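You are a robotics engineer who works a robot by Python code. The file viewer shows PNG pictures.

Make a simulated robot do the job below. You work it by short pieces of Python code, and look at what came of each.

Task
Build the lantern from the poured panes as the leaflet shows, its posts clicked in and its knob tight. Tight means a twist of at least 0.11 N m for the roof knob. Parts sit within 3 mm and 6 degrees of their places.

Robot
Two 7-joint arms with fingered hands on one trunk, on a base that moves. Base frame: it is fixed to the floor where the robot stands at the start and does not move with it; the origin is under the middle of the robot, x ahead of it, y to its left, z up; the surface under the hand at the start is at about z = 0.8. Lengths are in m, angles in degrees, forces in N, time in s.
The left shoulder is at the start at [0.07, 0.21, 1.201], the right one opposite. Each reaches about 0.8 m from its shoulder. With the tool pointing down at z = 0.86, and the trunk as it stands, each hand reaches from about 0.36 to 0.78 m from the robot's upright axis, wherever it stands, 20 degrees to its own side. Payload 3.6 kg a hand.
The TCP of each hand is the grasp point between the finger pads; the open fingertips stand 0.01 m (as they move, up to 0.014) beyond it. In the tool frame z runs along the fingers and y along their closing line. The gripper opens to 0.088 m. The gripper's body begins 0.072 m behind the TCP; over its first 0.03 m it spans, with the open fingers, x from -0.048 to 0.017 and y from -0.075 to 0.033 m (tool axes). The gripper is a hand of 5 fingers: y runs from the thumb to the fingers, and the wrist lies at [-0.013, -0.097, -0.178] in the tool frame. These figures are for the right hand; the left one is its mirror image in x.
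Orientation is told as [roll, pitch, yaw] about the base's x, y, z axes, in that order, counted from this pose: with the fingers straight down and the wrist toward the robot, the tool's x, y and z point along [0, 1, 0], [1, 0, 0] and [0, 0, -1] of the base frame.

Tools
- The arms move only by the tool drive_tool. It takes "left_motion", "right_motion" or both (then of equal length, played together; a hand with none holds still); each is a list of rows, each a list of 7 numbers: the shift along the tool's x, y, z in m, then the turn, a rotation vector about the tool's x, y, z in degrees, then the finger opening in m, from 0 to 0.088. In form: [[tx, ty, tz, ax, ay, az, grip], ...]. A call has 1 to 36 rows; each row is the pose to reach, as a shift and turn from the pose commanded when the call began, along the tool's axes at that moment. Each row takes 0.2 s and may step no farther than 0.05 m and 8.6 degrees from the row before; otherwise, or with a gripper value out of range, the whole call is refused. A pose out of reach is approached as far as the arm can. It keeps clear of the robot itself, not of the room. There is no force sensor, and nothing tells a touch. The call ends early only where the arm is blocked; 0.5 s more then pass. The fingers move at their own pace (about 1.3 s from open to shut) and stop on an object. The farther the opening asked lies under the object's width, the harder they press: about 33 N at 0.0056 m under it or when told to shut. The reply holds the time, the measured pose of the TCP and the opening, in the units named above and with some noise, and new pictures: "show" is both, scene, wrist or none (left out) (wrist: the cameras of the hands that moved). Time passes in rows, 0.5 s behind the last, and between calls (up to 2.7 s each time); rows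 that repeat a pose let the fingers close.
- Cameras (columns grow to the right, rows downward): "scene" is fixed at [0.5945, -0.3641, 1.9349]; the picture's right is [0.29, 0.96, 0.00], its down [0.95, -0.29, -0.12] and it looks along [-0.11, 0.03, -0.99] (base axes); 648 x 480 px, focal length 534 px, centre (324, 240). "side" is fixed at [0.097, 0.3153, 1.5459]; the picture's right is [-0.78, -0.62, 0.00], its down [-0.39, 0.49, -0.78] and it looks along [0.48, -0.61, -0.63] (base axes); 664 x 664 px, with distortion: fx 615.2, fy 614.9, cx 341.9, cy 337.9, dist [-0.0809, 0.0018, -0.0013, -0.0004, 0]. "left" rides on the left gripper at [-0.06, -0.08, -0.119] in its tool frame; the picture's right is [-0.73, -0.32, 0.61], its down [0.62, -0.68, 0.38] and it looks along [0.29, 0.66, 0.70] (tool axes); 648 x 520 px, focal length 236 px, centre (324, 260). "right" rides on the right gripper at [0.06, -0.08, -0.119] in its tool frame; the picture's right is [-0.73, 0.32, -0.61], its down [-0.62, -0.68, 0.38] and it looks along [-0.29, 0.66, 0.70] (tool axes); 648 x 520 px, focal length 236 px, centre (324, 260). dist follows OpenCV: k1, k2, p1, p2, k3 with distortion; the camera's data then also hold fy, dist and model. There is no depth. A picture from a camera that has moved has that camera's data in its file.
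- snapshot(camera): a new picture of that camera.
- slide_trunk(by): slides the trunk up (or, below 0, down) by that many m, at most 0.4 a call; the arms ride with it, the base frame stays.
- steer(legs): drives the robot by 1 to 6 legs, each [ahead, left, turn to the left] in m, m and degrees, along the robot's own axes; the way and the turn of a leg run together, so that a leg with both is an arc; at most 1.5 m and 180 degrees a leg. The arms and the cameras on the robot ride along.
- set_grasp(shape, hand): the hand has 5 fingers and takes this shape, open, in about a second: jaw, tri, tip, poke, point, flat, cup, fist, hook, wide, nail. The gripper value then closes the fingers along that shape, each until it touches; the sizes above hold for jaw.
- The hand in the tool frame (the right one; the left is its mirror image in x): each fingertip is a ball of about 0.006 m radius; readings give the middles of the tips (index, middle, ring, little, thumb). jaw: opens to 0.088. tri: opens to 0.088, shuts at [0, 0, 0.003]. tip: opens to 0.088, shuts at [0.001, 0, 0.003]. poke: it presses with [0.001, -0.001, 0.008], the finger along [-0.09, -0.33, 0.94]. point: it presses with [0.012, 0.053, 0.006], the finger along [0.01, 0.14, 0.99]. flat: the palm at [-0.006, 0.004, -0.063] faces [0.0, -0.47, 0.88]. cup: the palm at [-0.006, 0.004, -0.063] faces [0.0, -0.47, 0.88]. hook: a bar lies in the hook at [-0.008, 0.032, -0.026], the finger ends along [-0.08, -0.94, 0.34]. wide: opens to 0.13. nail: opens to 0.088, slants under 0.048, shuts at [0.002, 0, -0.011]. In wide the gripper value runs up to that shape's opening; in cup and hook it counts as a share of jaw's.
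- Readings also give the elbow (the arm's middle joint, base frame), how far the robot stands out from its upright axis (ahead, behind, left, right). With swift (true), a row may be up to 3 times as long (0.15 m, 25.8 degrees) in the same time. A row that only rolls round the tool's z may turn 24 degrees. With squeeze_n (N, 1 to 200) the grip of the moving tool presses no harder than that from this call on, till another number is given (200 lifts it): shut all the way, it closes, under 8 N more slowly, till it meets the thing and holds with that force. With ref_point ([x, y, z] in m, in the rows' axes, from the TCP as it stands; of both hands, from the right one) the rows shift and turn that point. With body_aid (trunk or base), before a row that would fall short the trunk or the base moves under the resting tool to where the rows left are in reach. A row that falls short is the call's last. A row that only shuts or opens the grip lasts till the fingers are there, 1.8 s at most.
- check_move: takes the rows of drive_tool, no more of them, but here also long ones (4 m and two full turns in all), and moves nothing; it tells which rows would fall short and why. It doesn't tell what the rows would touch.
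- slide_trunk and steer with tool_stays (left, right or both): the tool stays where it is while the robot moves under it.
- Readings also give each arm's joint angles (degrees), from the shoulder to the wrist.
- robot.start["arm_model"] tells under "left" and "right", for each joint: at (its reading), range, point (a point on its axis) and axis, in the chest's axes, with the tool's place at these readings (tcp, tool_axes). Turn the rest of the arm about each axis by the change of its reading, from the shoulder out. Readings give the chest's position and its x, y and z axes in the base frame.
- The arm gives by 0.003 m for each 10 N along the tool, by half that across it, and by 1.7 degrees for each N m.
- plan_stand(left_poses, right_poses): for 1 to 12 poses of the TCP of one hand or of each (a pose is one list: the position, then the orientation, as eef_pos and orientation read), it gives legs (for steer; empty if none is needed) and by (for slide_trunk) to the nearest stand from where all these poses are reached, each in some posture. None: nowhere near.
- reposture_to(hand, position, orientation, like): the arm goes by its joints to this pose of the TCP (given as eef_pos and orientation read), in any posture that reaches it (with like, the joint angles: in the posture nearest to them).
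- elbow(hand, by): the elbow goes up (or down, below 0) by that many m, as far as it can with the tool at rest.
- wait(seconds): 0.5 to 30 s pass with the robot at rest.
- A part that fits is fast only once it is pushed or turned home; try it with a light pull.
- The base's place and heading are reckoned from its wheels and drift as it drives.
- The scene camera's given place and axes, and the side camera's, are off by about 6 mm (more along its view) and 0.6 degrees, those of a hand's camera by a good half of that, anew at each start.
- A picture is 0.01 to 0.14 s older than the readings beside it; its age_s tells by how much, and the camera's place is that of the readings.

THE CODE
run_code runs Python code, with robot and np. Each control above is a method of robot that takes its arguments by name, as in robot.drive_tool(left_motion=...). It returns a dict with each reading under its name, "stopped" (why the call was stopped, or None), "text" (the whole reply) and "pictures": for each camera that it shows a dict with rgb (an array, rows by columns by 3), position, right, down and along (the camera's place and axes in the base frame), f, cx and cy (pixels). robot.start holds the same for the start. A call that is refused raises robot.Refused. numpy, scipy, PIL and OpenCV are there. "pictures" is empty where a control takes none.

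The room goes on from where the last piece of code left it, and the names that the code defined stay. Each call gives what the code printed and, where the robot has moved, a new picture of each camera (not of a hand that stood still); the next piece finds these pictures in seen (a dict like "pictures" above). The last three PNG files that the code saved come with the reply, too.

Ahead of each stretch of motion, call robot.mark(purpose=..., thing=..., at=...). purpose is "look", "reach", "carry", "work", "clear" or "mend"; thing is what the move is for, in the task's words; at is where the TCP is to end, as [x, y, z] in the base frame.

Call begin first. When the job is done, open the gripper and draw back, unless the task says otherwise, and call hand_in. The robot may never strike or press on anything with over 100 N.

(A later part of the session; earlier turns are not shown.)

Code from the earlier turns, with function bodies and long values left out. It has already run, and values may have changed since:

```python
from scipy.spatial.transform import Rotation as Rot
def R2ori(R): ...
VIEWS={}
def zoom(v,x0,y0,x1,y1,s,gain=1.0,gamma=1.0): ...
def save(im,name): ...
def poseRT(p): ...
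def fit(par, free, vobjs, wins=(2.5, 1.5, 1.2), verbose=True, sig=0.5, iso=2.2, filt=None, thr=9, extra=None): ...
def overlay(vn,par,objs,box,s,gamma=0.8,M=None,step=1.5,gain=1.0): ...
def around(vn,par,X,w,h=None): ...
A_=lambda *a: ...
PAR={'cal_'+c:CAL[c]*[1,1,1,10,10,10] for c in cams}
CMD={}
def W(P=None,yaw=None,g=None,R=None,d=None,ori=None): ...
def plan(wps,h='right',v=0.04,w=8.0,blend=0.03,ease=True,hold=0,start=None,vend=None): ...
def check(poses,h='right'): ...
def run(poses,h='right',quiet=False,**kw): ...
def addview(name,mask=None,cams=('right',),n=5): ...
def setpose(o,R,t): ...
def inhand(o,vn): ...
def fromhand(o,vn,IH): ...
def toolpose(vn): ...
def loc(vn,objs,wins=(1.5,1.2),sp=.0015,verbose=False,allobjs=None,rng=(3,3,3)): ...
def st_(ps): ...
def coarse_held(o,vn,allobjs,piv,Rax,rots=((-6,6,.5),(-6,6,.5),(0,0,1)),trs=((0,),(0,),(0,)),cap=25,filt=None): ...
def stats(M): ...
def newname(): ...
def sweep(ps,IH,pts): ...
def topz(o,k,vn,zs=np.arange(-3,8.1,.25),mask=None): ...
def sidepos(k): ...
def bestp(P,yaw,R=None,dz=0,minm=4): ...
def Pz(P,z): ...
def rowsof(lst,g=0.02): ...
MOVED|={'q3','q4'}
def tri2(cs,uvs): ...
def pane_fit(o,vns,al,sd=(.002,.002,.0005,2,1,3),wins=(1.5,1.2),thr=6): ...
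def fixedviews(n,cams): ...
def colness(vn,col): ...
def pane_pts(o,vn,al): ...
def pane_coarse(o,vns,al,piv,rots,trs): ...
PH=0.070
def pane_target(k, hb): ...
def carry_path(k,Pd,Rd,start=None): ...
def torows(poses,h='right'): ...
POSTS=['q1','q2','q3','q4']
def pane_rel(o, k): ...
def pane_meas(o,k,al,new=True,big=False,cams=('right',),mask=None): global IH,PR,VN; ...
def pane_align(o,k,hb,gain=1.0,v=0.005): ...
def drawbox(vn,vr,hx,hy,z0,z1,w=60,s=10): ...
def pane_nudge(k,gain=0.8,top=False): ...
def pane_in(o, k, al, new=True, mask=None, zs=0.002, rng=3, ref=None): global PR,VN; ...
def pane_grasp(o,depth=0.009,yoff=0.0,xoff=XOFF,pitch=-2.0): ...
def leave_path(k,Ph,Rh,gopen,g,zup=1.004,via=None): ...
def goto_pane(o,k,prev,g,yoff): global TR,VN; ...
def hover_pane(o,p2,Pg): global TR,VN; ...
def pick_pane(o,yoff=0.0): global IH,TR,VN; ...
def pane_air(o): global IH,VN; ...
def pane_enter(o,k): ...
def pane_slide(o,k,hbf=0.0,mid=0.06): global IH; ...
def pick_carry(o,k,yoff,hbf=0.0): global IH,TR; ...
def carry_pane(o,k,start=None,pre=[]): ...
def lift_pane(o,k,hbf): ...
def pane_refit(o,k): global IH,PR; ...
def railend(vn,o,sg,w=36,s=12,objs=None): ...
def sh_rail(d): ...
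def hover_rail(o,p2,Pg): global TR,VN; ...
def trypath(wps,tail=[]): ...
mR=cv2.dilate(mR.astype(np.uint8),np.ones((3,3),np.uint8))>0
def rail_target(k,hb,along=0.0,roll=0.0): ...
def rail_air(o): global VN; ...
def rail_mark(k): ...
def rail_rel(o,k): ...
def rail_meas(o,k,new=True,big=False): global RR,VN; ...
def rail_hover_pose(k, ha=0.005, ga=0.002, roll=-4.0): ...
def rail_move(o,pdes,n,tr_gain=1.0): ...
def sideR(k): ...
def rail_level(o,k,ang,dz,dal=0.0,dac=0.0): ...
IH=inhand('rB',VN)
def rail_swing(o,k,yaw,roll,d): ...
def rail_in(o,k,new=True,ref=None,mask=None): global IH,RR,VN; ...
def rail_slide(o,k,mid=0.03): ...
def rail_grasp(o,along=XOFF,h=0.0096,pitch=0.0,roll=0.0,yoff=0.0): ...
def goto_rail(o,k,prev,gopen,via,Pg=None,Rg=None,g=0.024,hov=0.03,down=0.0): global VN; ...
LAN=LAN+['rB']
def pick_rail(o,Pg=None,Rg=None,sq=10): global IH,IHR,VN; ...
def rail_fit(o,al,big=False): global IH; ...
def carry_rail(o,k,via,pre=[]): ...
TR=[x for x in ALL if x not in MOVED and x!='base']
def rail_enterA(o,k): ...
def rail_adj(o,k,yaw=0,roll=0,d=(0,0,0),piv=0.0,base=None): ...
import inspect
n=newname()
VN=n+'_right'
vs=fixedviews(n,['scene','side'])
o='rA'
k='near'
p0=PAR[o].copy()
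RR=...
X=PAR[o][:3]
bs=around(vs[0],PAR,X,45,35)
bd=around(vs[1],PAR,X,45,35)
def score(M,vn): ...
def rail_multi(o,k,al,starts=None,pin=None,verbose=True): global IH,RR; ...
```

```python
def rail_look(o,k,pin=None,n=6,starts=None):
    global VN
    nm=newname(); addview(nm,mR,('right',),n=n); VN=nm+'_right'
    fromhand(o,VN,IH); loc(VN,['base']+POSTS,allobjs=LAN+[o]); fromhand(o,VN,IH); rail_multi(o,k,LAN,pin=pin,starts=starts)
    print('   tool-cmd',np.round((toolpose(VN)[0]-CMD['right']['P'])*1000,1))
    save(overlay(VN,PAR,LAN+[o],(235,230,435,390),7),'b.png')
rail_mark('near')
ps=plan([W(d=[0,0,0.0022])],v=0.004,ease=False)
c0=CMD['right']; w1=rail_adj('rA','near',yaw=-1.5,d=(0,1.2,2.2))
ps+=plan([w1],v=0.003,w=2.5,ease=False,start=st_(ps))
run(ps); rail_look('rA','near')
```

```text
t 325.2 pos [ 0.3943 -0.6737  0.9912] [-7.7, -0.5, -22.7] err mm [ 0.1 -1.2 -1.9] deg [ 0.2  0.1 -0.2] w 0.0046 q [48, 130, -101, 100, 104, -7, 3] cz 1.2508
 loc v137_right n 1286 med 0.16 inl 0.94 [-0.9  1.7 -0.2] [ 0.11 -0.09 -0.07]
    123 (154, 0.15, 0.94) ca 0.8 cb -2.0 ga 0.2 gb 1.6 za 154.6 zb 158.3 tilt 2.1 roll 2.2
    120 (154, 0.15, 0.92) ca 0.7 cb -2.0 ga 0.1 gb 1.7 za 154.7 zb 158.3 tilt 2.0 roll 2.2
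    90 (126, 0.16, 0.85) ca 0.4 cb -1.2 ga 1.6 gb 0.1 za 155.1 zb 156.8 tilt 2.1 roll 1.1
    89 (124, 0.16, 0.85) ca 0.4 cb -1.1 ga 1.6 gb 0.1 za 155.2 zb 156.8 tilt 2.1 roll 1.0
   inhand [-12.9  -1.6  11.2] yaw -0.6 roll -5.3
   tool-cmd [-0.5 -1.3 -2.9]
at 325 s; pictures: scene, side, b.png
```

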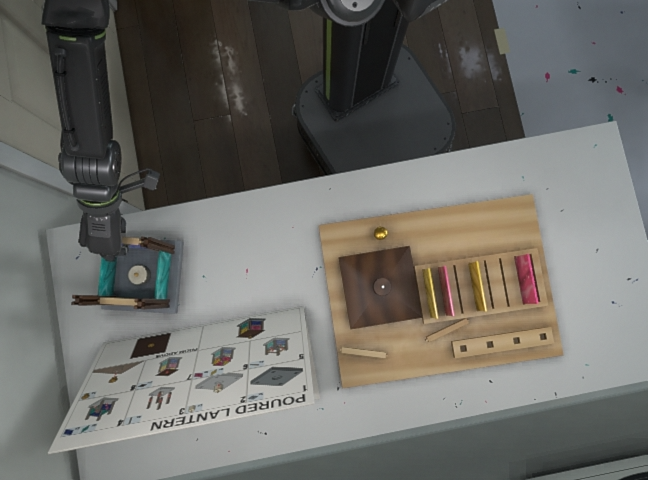

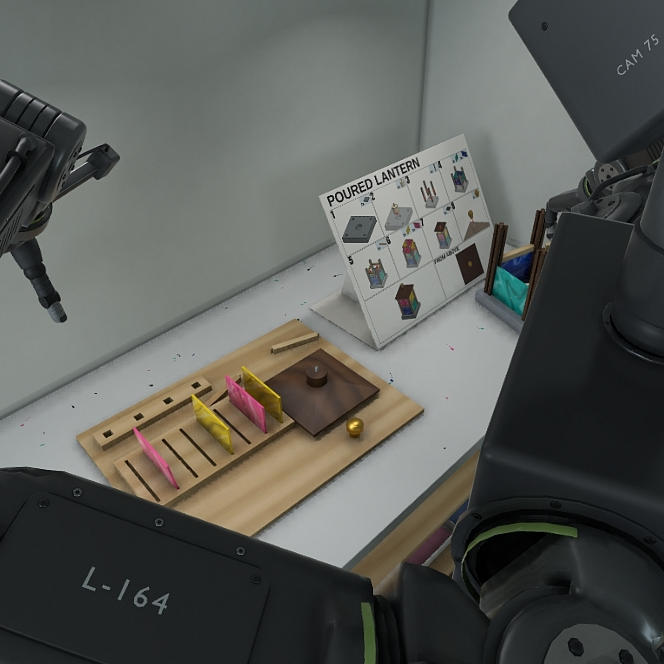

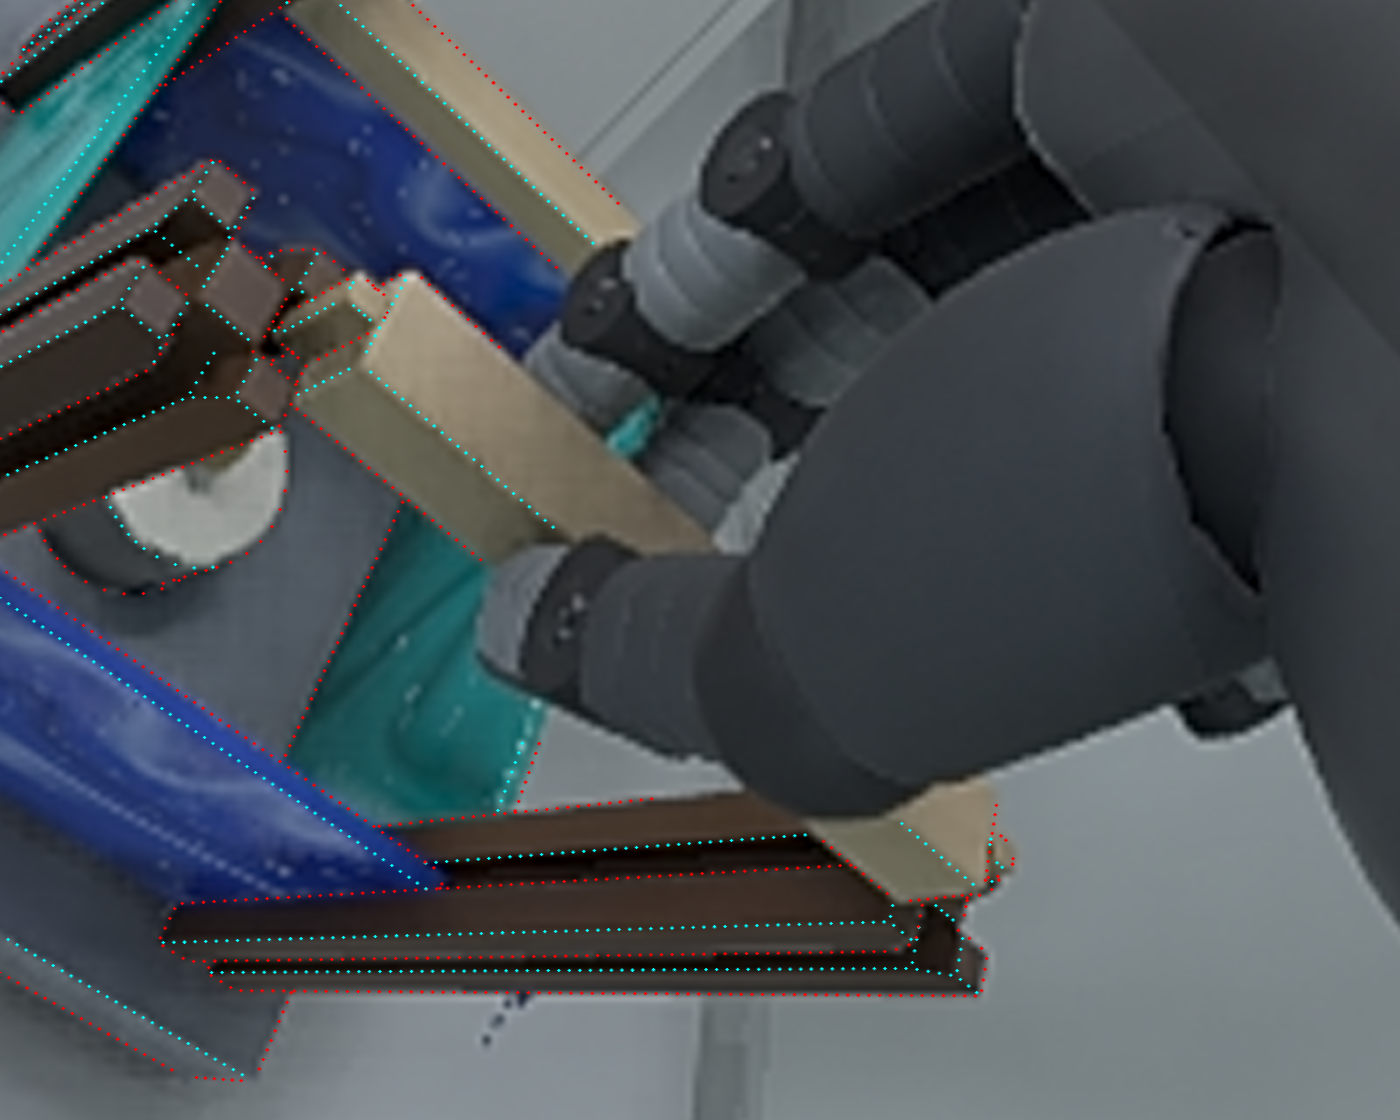

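```python
w1=rail_swing('rA','near',1.5,0,(-0.4,-0.5,0))
ps=plan([w1],v=0.003,w=2.5,ease=False)
run(ps); rail_look('rA','near')
```

```text
t 326.0 pos [ 0.3942 -0.6754  0.9902] [-7.5, -0.3, -21.2] err mm [-0.2 -2.3 -2.9] deg [ 0.5  0.2 -0.2] w 0.0046 q [54, 131, -102, 98, 105, -11, -3] cz 1.2508
 loc v138_right n 1276 med 0.16 inl 0.94 [0.6 0.1 0.2] [ 0.12 -0.04 -0.09]
    130 (157, 0.12, 0.94) ca 1.3 cb -1.1 ga 0.7 gb 1.0 za 155.6 zb 156.2 tilt 1.6 roll 0.4
    129 (158, 0.12, 0.93) ca 1.3 cb -1.1 ga 0.7 gb 1.0 za 155.6 zb 156.3 tilt 1.6 roll 0.4
    129 (158, 0.12, 0.93) ca 1.3 cb -1.1 ga 0.7 gb 1.0 za 155.6 zb 156.2 tilt 1.6 roll 0.4
    129 (158, 0.12, 0.93) ca 1.3 cb -1.1 ga 0.7 gb 1.0 za 155.7 zb 156.3 tilt 1.6 roll 0.3
   inhand [-12.2  -1.9  11.5] yaw 0.6 roll -7.2
   tool-cmd [-0.4 -2.1 -3.1]
at 326 s; pictures: scene, side, b.png
```

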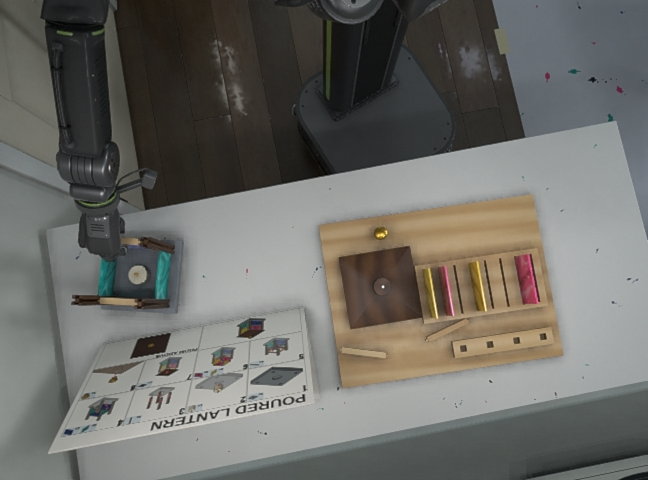

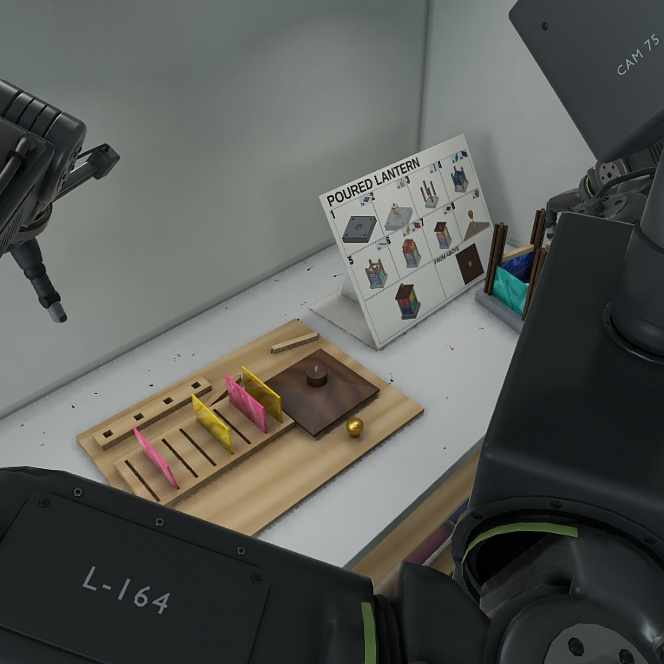

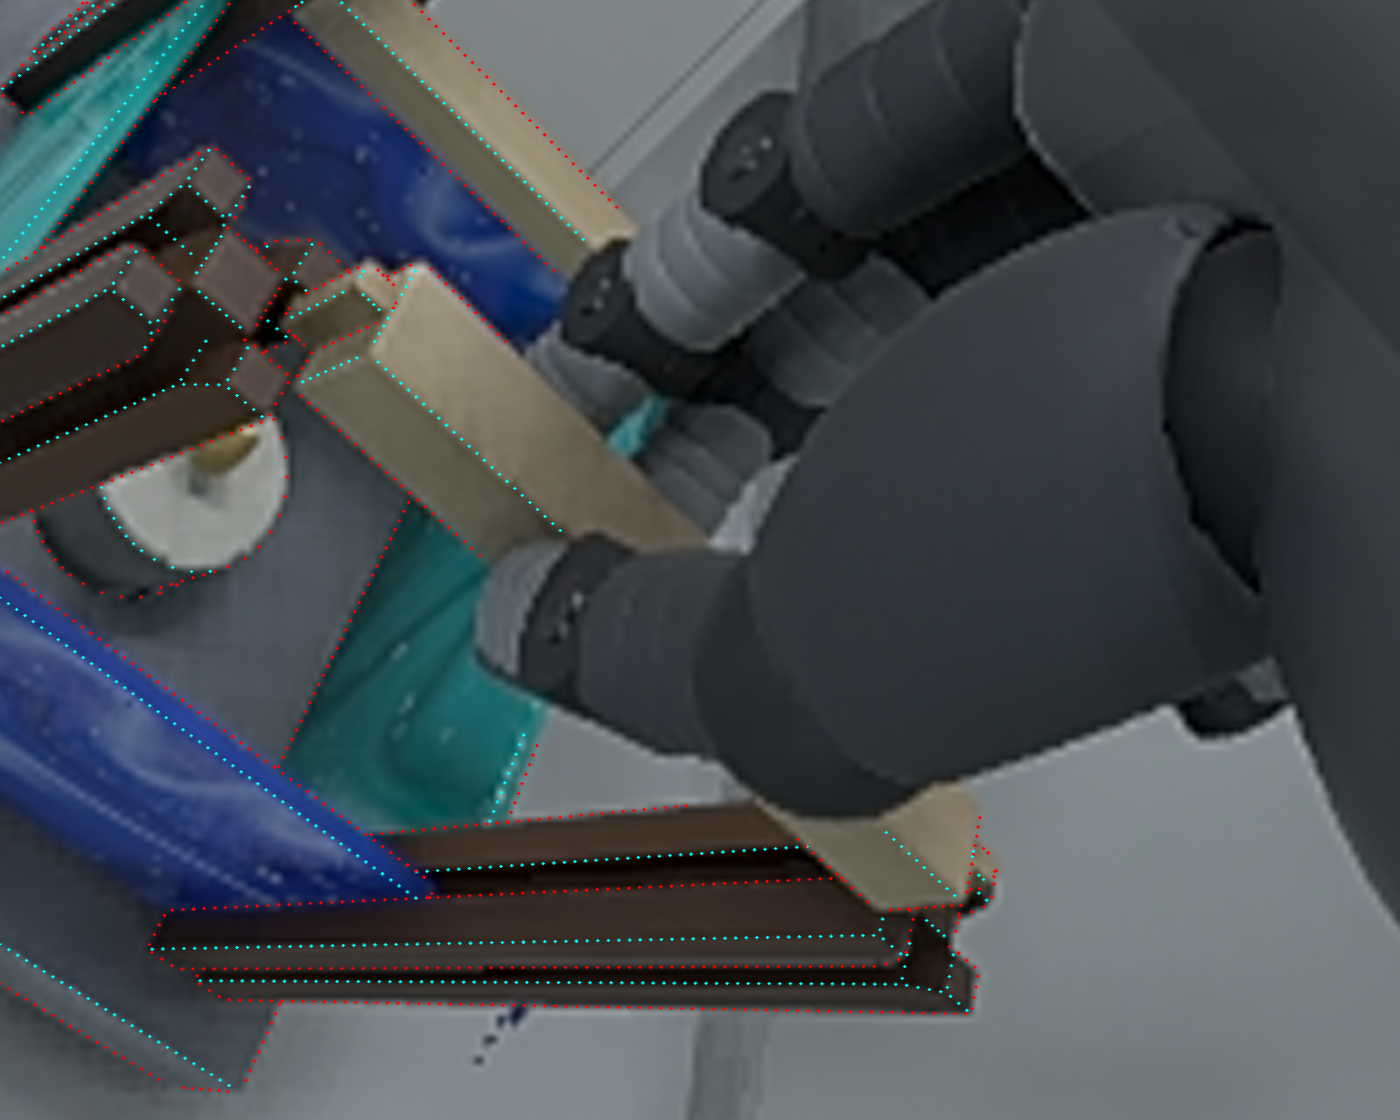

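```python
w1=rail_adj('rA','near',yaw=1.1,d=(0,0,0))
ps=plan([w1],v=0.003,w=2.0,ease=False); ps+=plan([W(d=[0,0,-0.004])],v=0.004,ease=False,start=st_(ps))
run(ps); rail_look('rA','near')
```

```text
t 327.4 pos [ 0.3926 -0.6724  0.9857] [-7.6, -0.7, -20.2] err mm [-1.5  0.6 -3.4] deg [ 0.3 -0.1 -0.3] w 0.005 q [56, 131, -104, 98, 105, -11, -5] cz 1.2508
 loc v139_right n 1317 med 0.14 inl 0.95 [-0.2  0.2 -0.9] [ 0.1  -0.08 -0.14]
    109 (142, 0.1, 0.85) ca -0.2 cb -0.7 ga -0.2 gb 1.9 za 151.2 zb 151.7 tilt 0.4 roll 0.3
    109 (142, 0.1, 0.85) ca -0.2 cb -0.7 ga -0.2 gb 1.9 za 151.2 zb 151.7 tilt 0.4 roll 0.3
    109 (142, 0.1, 0.85) ca -0.2 cb -0.7 ga -0.2 gb 1.9 za 151.3 zb 151.7 tilt 0.4 roll 0.3
    109 (142, 0.1, 0.85) ca -0.2 cb -0.7 ga -0.2 gb 1.8 za 151.2 zb 151.7 tilt 0.4 roll 0.3
   inhand [-12.4  -2.   11.4] yaw 0.5 roll -7.2
   tool-cmd [-0.6 -1.  -3.7]
at 327 s; pictures: scene, right, side, b.png
```

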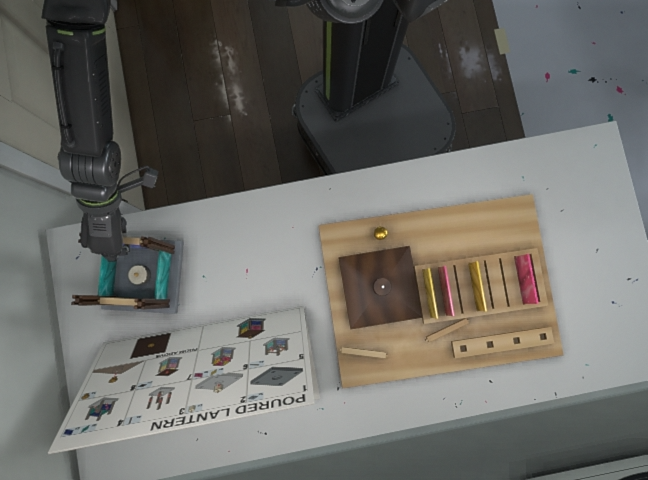

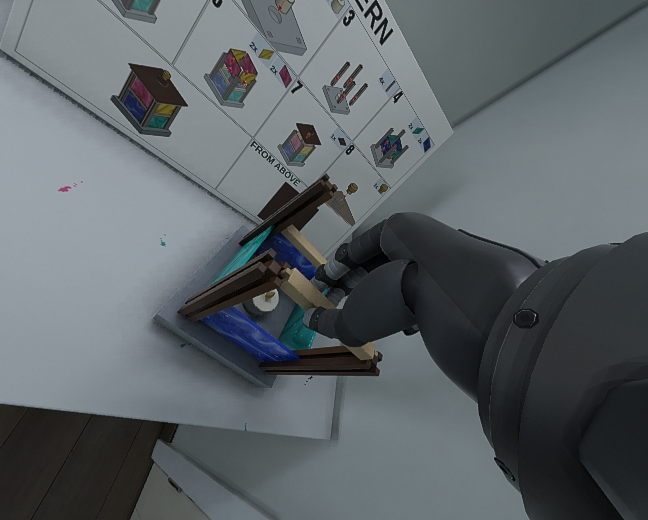

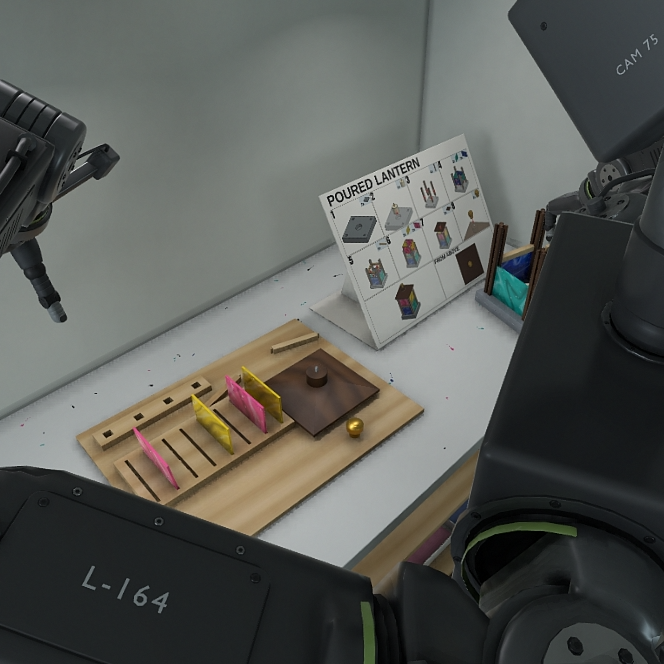

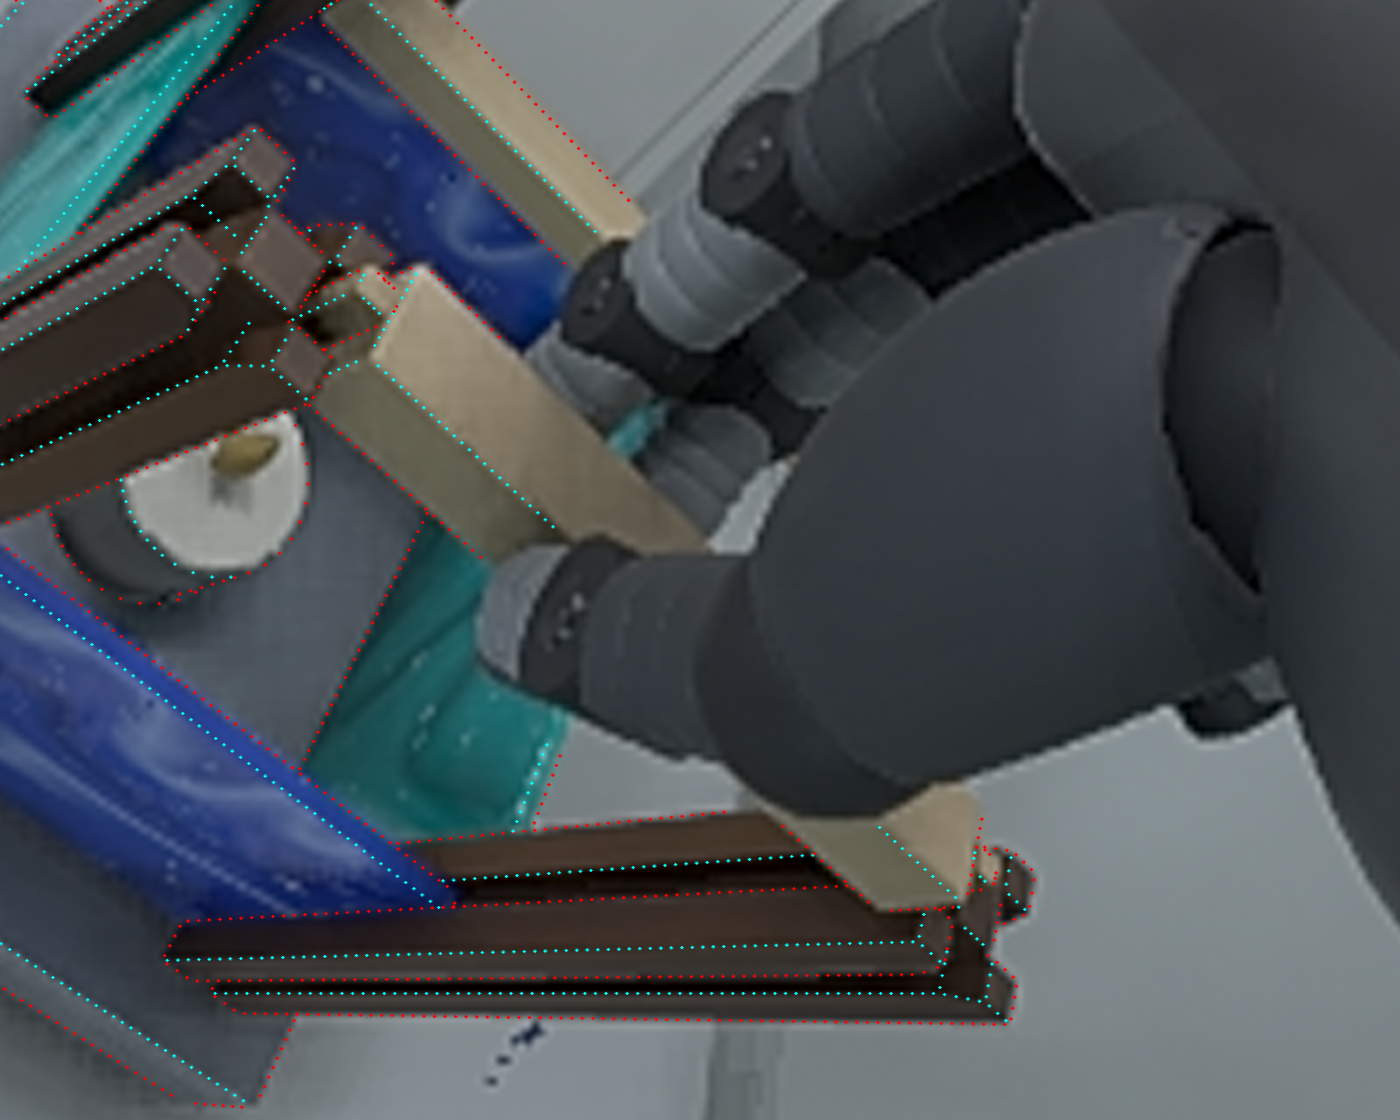

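```python
IHR=IH
rail_slide('rA','near')
```

```text
t 329.0 pos [ 0.393  -0.6742  0.9548] [-7.6, -0.7, -20.1] err mm [-1.1 -0.7 -4.3] deg [ 0.3 -0.1 -0.2] w 0.0048 q [56, 127, -108, 96, 104, -6, -3] cz 1.2508
 loc v140_right n 1621 med 0.15 inl 0.95 [ 0.   0.2 -0.4] [ 0.11 -0.01  0.01]
  in ca 0.0 cb -0.0 ga 0.8 gb 0.9 za 119.0 zb 120.4 tilt -0.4 roll 0.9 | by hand 120.5 {'v140_right': (83, 0.12, 0.88)} tool-cmd [-1.  -0.7 -4.6]
t 331.1 pos [ 0.3943 -0.6743  0.906 ] [-7.6, -0.7, -20.2] err mm [ 0.2 -0.8 -2.9] deg [ 0.3 -0.1 -0.3] w 0.0048 q [53, 119, -115, 92, 105, 4, 0] cz 1.2508
 loc v141_right n 1936 med 0.15 inl 0.92 [ 0.5  1.4 -0.4] [ 0.15 -0.04 -0.08]
  in ca -0.2 cb -0.5 ga 1.0 gb 0.7 za 69.8 zb 70.2 tilt 2.4 roll 0.3 | by hand 70.9 {'v141_right': (91, 0.09, 0.9)} tool-cmd [-1.1 -0.5 -4. ]
at 331 s; pictures: scene, right, side, b.png
```

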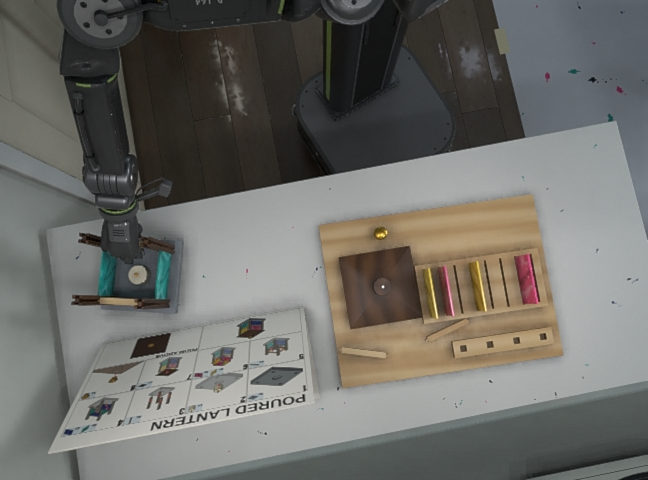

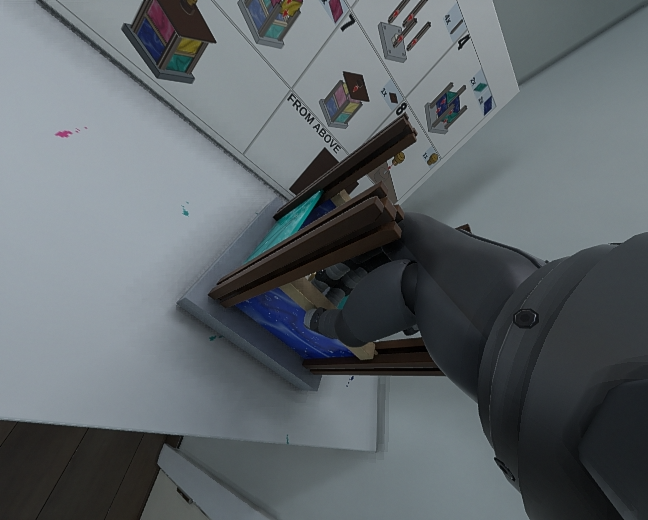

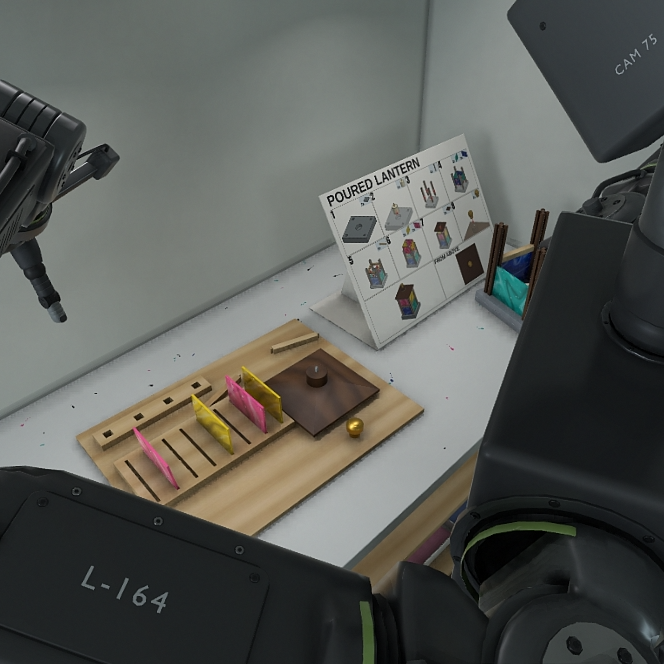

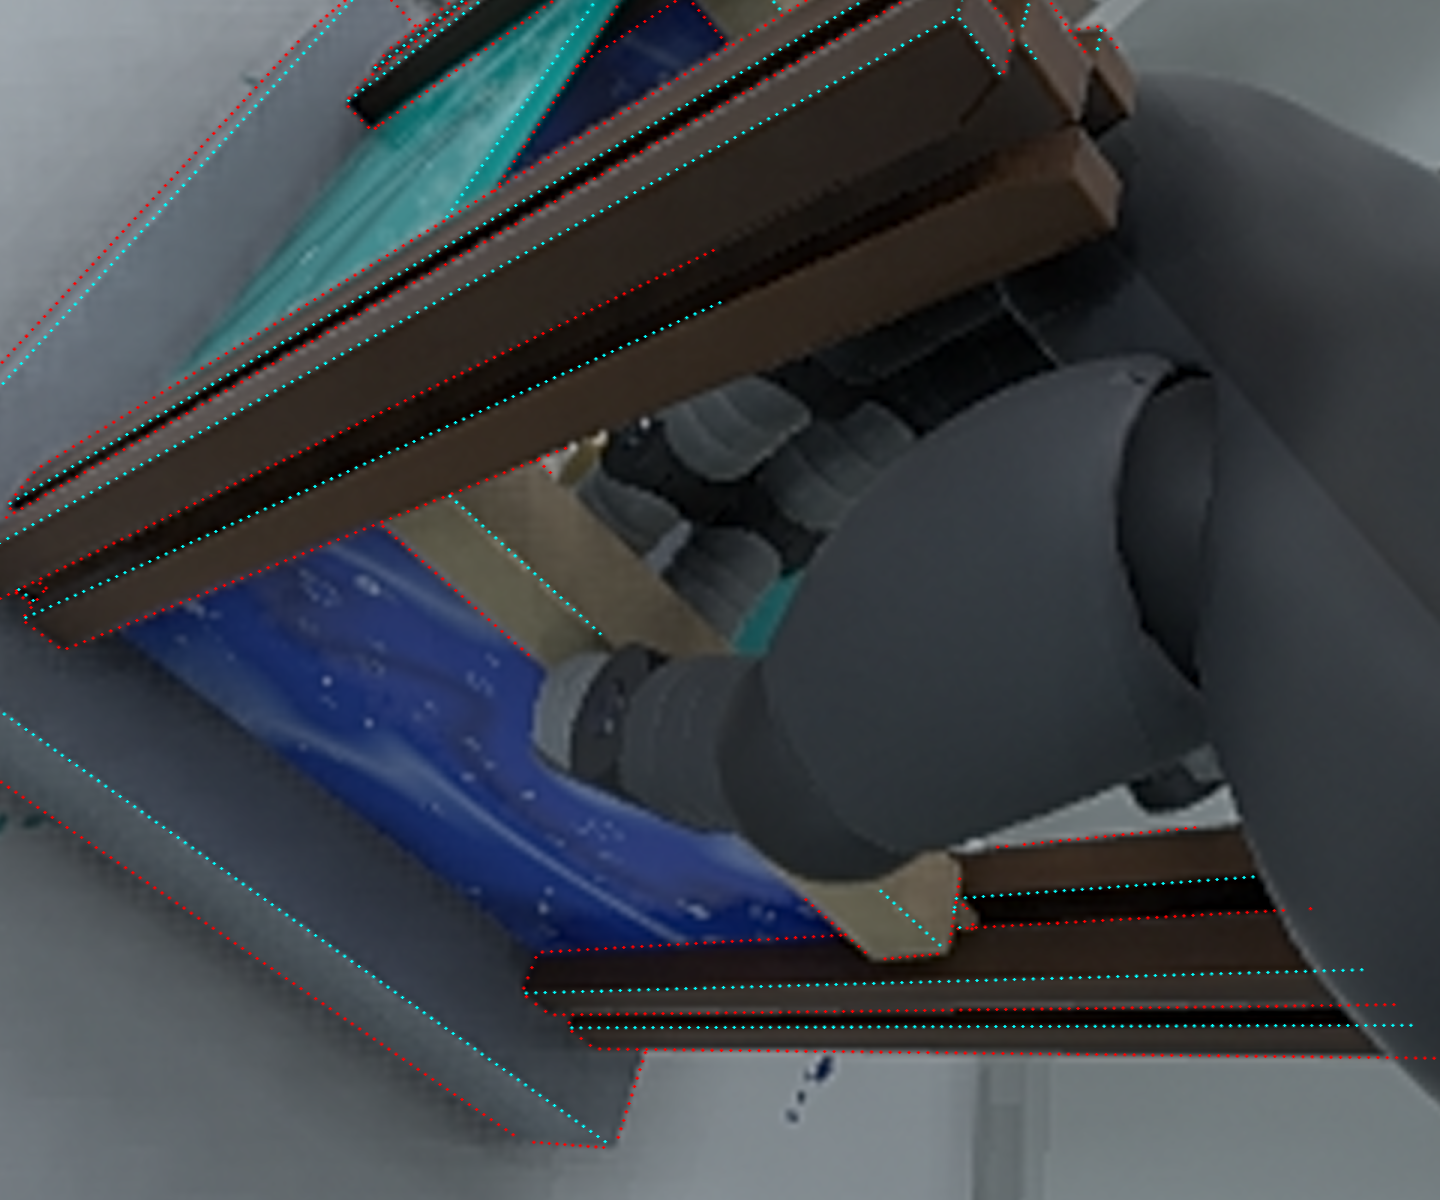

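```python
PAR['rA']=rail_target('near',PH)
if 'rA' not in LAN: LAN+=['rA']
print(LAN,MOVED,TR)
Pg,Rg=rail_grasp('rD'); print(Pg,R2ori(Rg))
c=CMD['right']; print(c['P'],R2ori(c['R']))
top=A_(c['P'][0],c['P'][1],1.004)
for via in [[((0.52,-0.45,1.0),-15),((0.67,-0.335,0.90),-22)]]:
    wp=[W(top),W(top+[0.02,0.05,0.02],-15)]+[W(p,y,0.024) for p,y in via]+[W(Pg+[0,0,0.03],R=Rg,g=0.024),W(Pg)]
    ps=plan(wp,blend=0.025); print(len(ps),check(ps)[:300])
    print('leaflet',round(min(x[1] for x in sweep(ps,(np.eye(3),np.zeros(3)),[(-.048,.03,-.04),(0.02,.04,-.02),(-.048,.03,-.11)])),3))
```

```text
['base', 'candle', 'q1', 'q2', 'q3', 'q4', 'p8', 'p6', 'p5', 'p3', 'rB', 'rA'] {'p3', 'candle', 'q2', 'rA', 'p8', 'q4', 'q3', 'q1', 'rB', 'p5', 'p6'} ['tray', 'roof', 'prack', 'qrack', 'p1', 'p2', 'p4', 'p7', 'rC', 'rD']
[ 0.7274 -0.3031  0.8173] [  0.       0.     -23.8284]
[ 0.3941 -0.6735  0.9089] [ -7.8698  -0.7001 -19.9013]
19 every row is in reach
right fingertips at the last pose, as now bent (base frame): [[0.738, -0.3, 0.811], [0.732, -0.314, 0.811], [0.716, -0.322, 0.87], [0.71, -0.33, 0.874], [0.718, -0.299, 0.813]]
leaflet 0.025
at 331 s; pictures: scene, side
```

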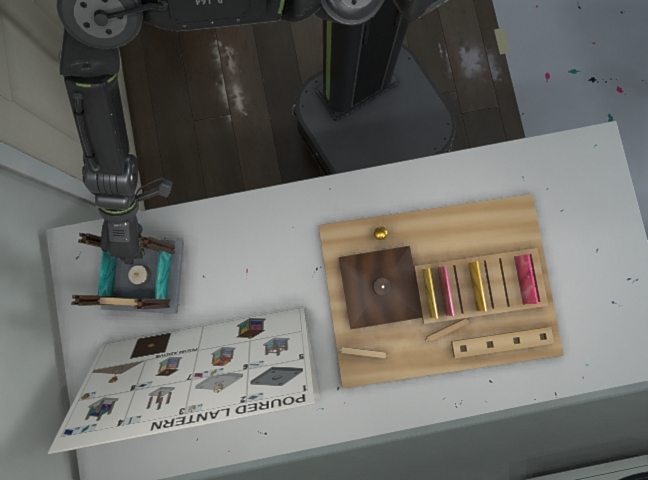

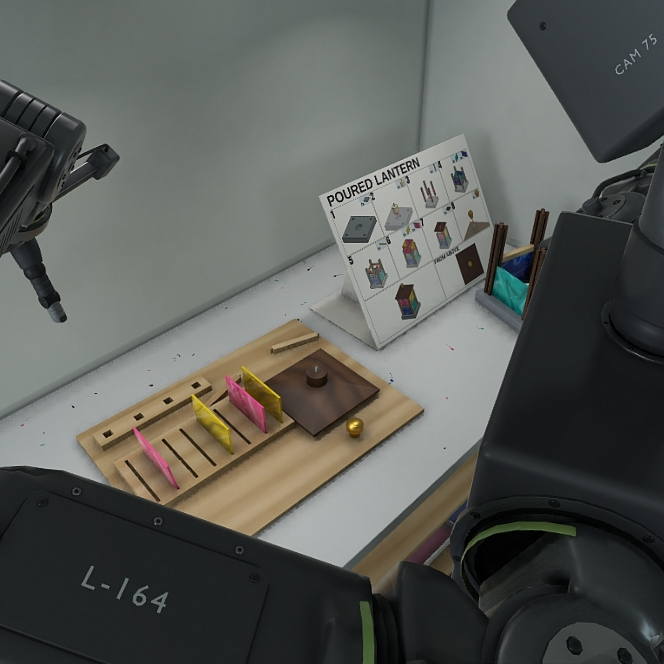

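```python
via=[((0.515,-0.44,1.0),-12),((0.60,-0.31,0.945),-15),((0.695,-0.298,0.88),-22)]
wp=[W(top),W(top+[0.02,0.05,0.02],-15)]+[W(p,y,0.024) for p,y in via]+[W(Pg+[0,0,0.03],R=Rg,g=0.024),W(Pg)]
ps=plan(wp,blend=0.025); print(len(ps),check(ps)[:30])
lc=min(x[1] for x in sweep(ps,(np.eye(3),np.zeros(3)),[(-.048,.03,-.04),(0.02,.04,-.02),(-.048,.03,-.11)])); print(lc)
assert lc>0.04
p2,Pg=goto_rail('rD','near','rail',0.024,via)
rail_in('rA','near',new=False,ref=PH)
```

```text
20 every row is in reach
right fi
0.06007866132553675
5 17 every row is in reach
leaflet 0.062
t 333.5 pos [ 0.3928 -0.6713  1.0002] [-7.6, -0.7, -20.2] err mm [-1.3  2.2 -3.8] deg [ 0.3 -0.1 -0.3] w 0.0239 q [55, 133, -101, 100, 107, -13, -7] cz 1.2506
 loc v142_right n 1046 med 0.13 inl 0.95 [-0.2  0.3 -0.6] [ 0.15 -0.01 -0.04]
  in ca -0.2 cb -0.3 ga 0.9 gb 0.8 za 69.2 zb 69.6 tilt 1.1 roll 0.2 | by hand 70.0 {'v142_right': (166, 0.1, 0.94)} tool-cmd [-2.1  1.1 -3.8]
at 334 s; pictures: scene, right, side, b.png
```

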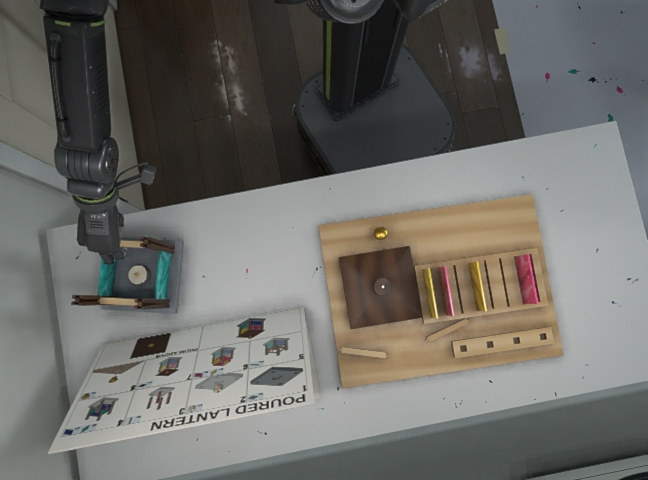

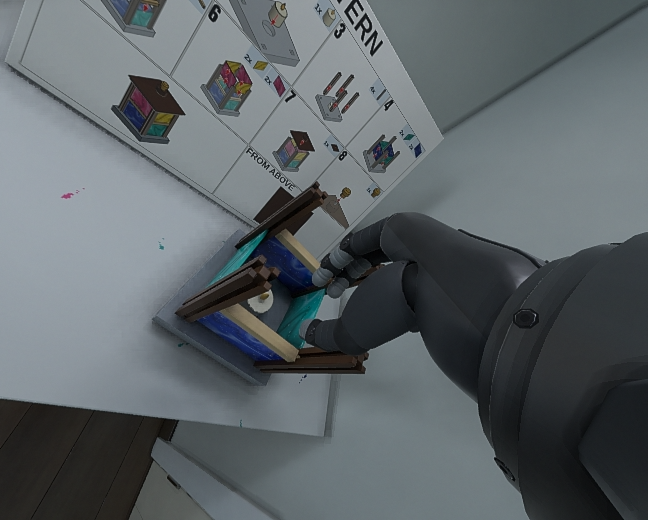

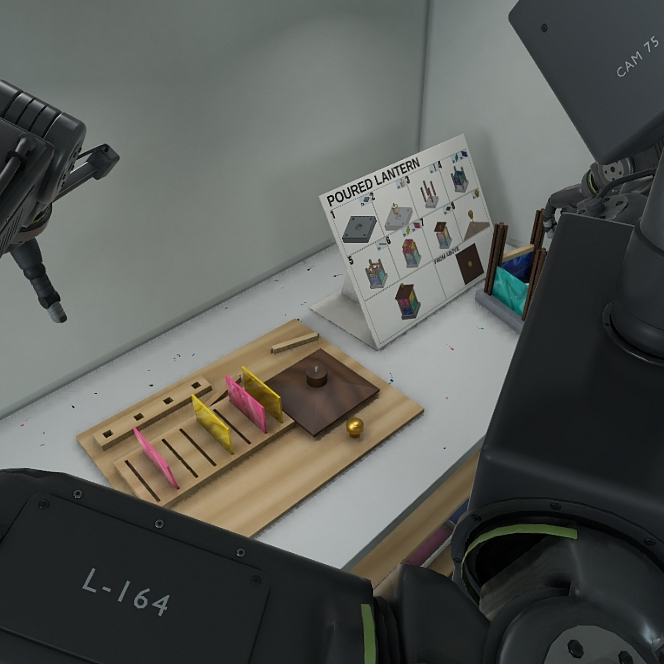

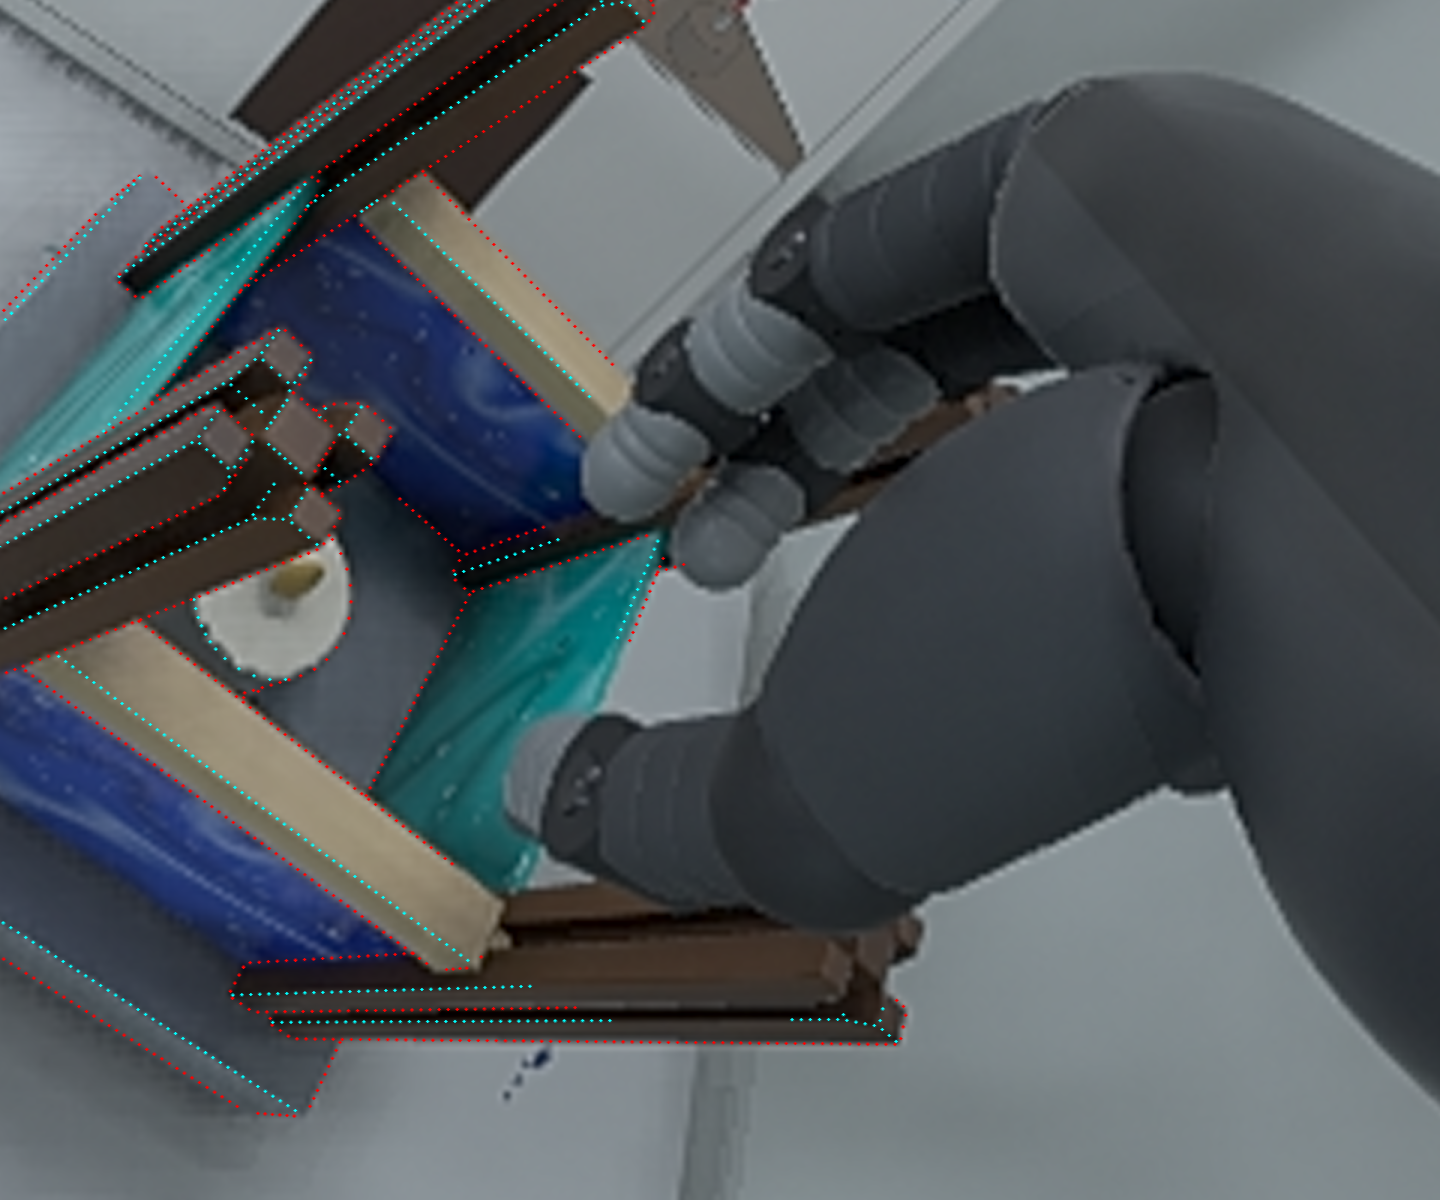

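```python
PAR['rA']=rail_target('near',PH)
hover_rail('rD',p2,Pg)
```

```text
t 337.9 pos [ 0.7279 -0.3043  0.8448] [0.2, 0.3, -24.0] err mm [ 0.5 -1.2 -2.5] deg [ 0.3  0.2 -0.2] w 0.0239 q [58, 60, -85, 81, 36, -54, 84] cz 1.2488
 loc v143_right n 420 med 0.17 inl 0.84 [-0.1  1.4  0.6] [ 0.09 -0.05 -0.14]
  rD [  0.7217  -0.316    0.8077 -23.8943   0.       0.    ] shift [-0.  -0.2 -0.1] {'v143_right': (124, 0.12, 0.94)} tool-cmd [ 0.  -0.9 -2.1]
at 338 s; pictures: scene, right, side, a.png
```

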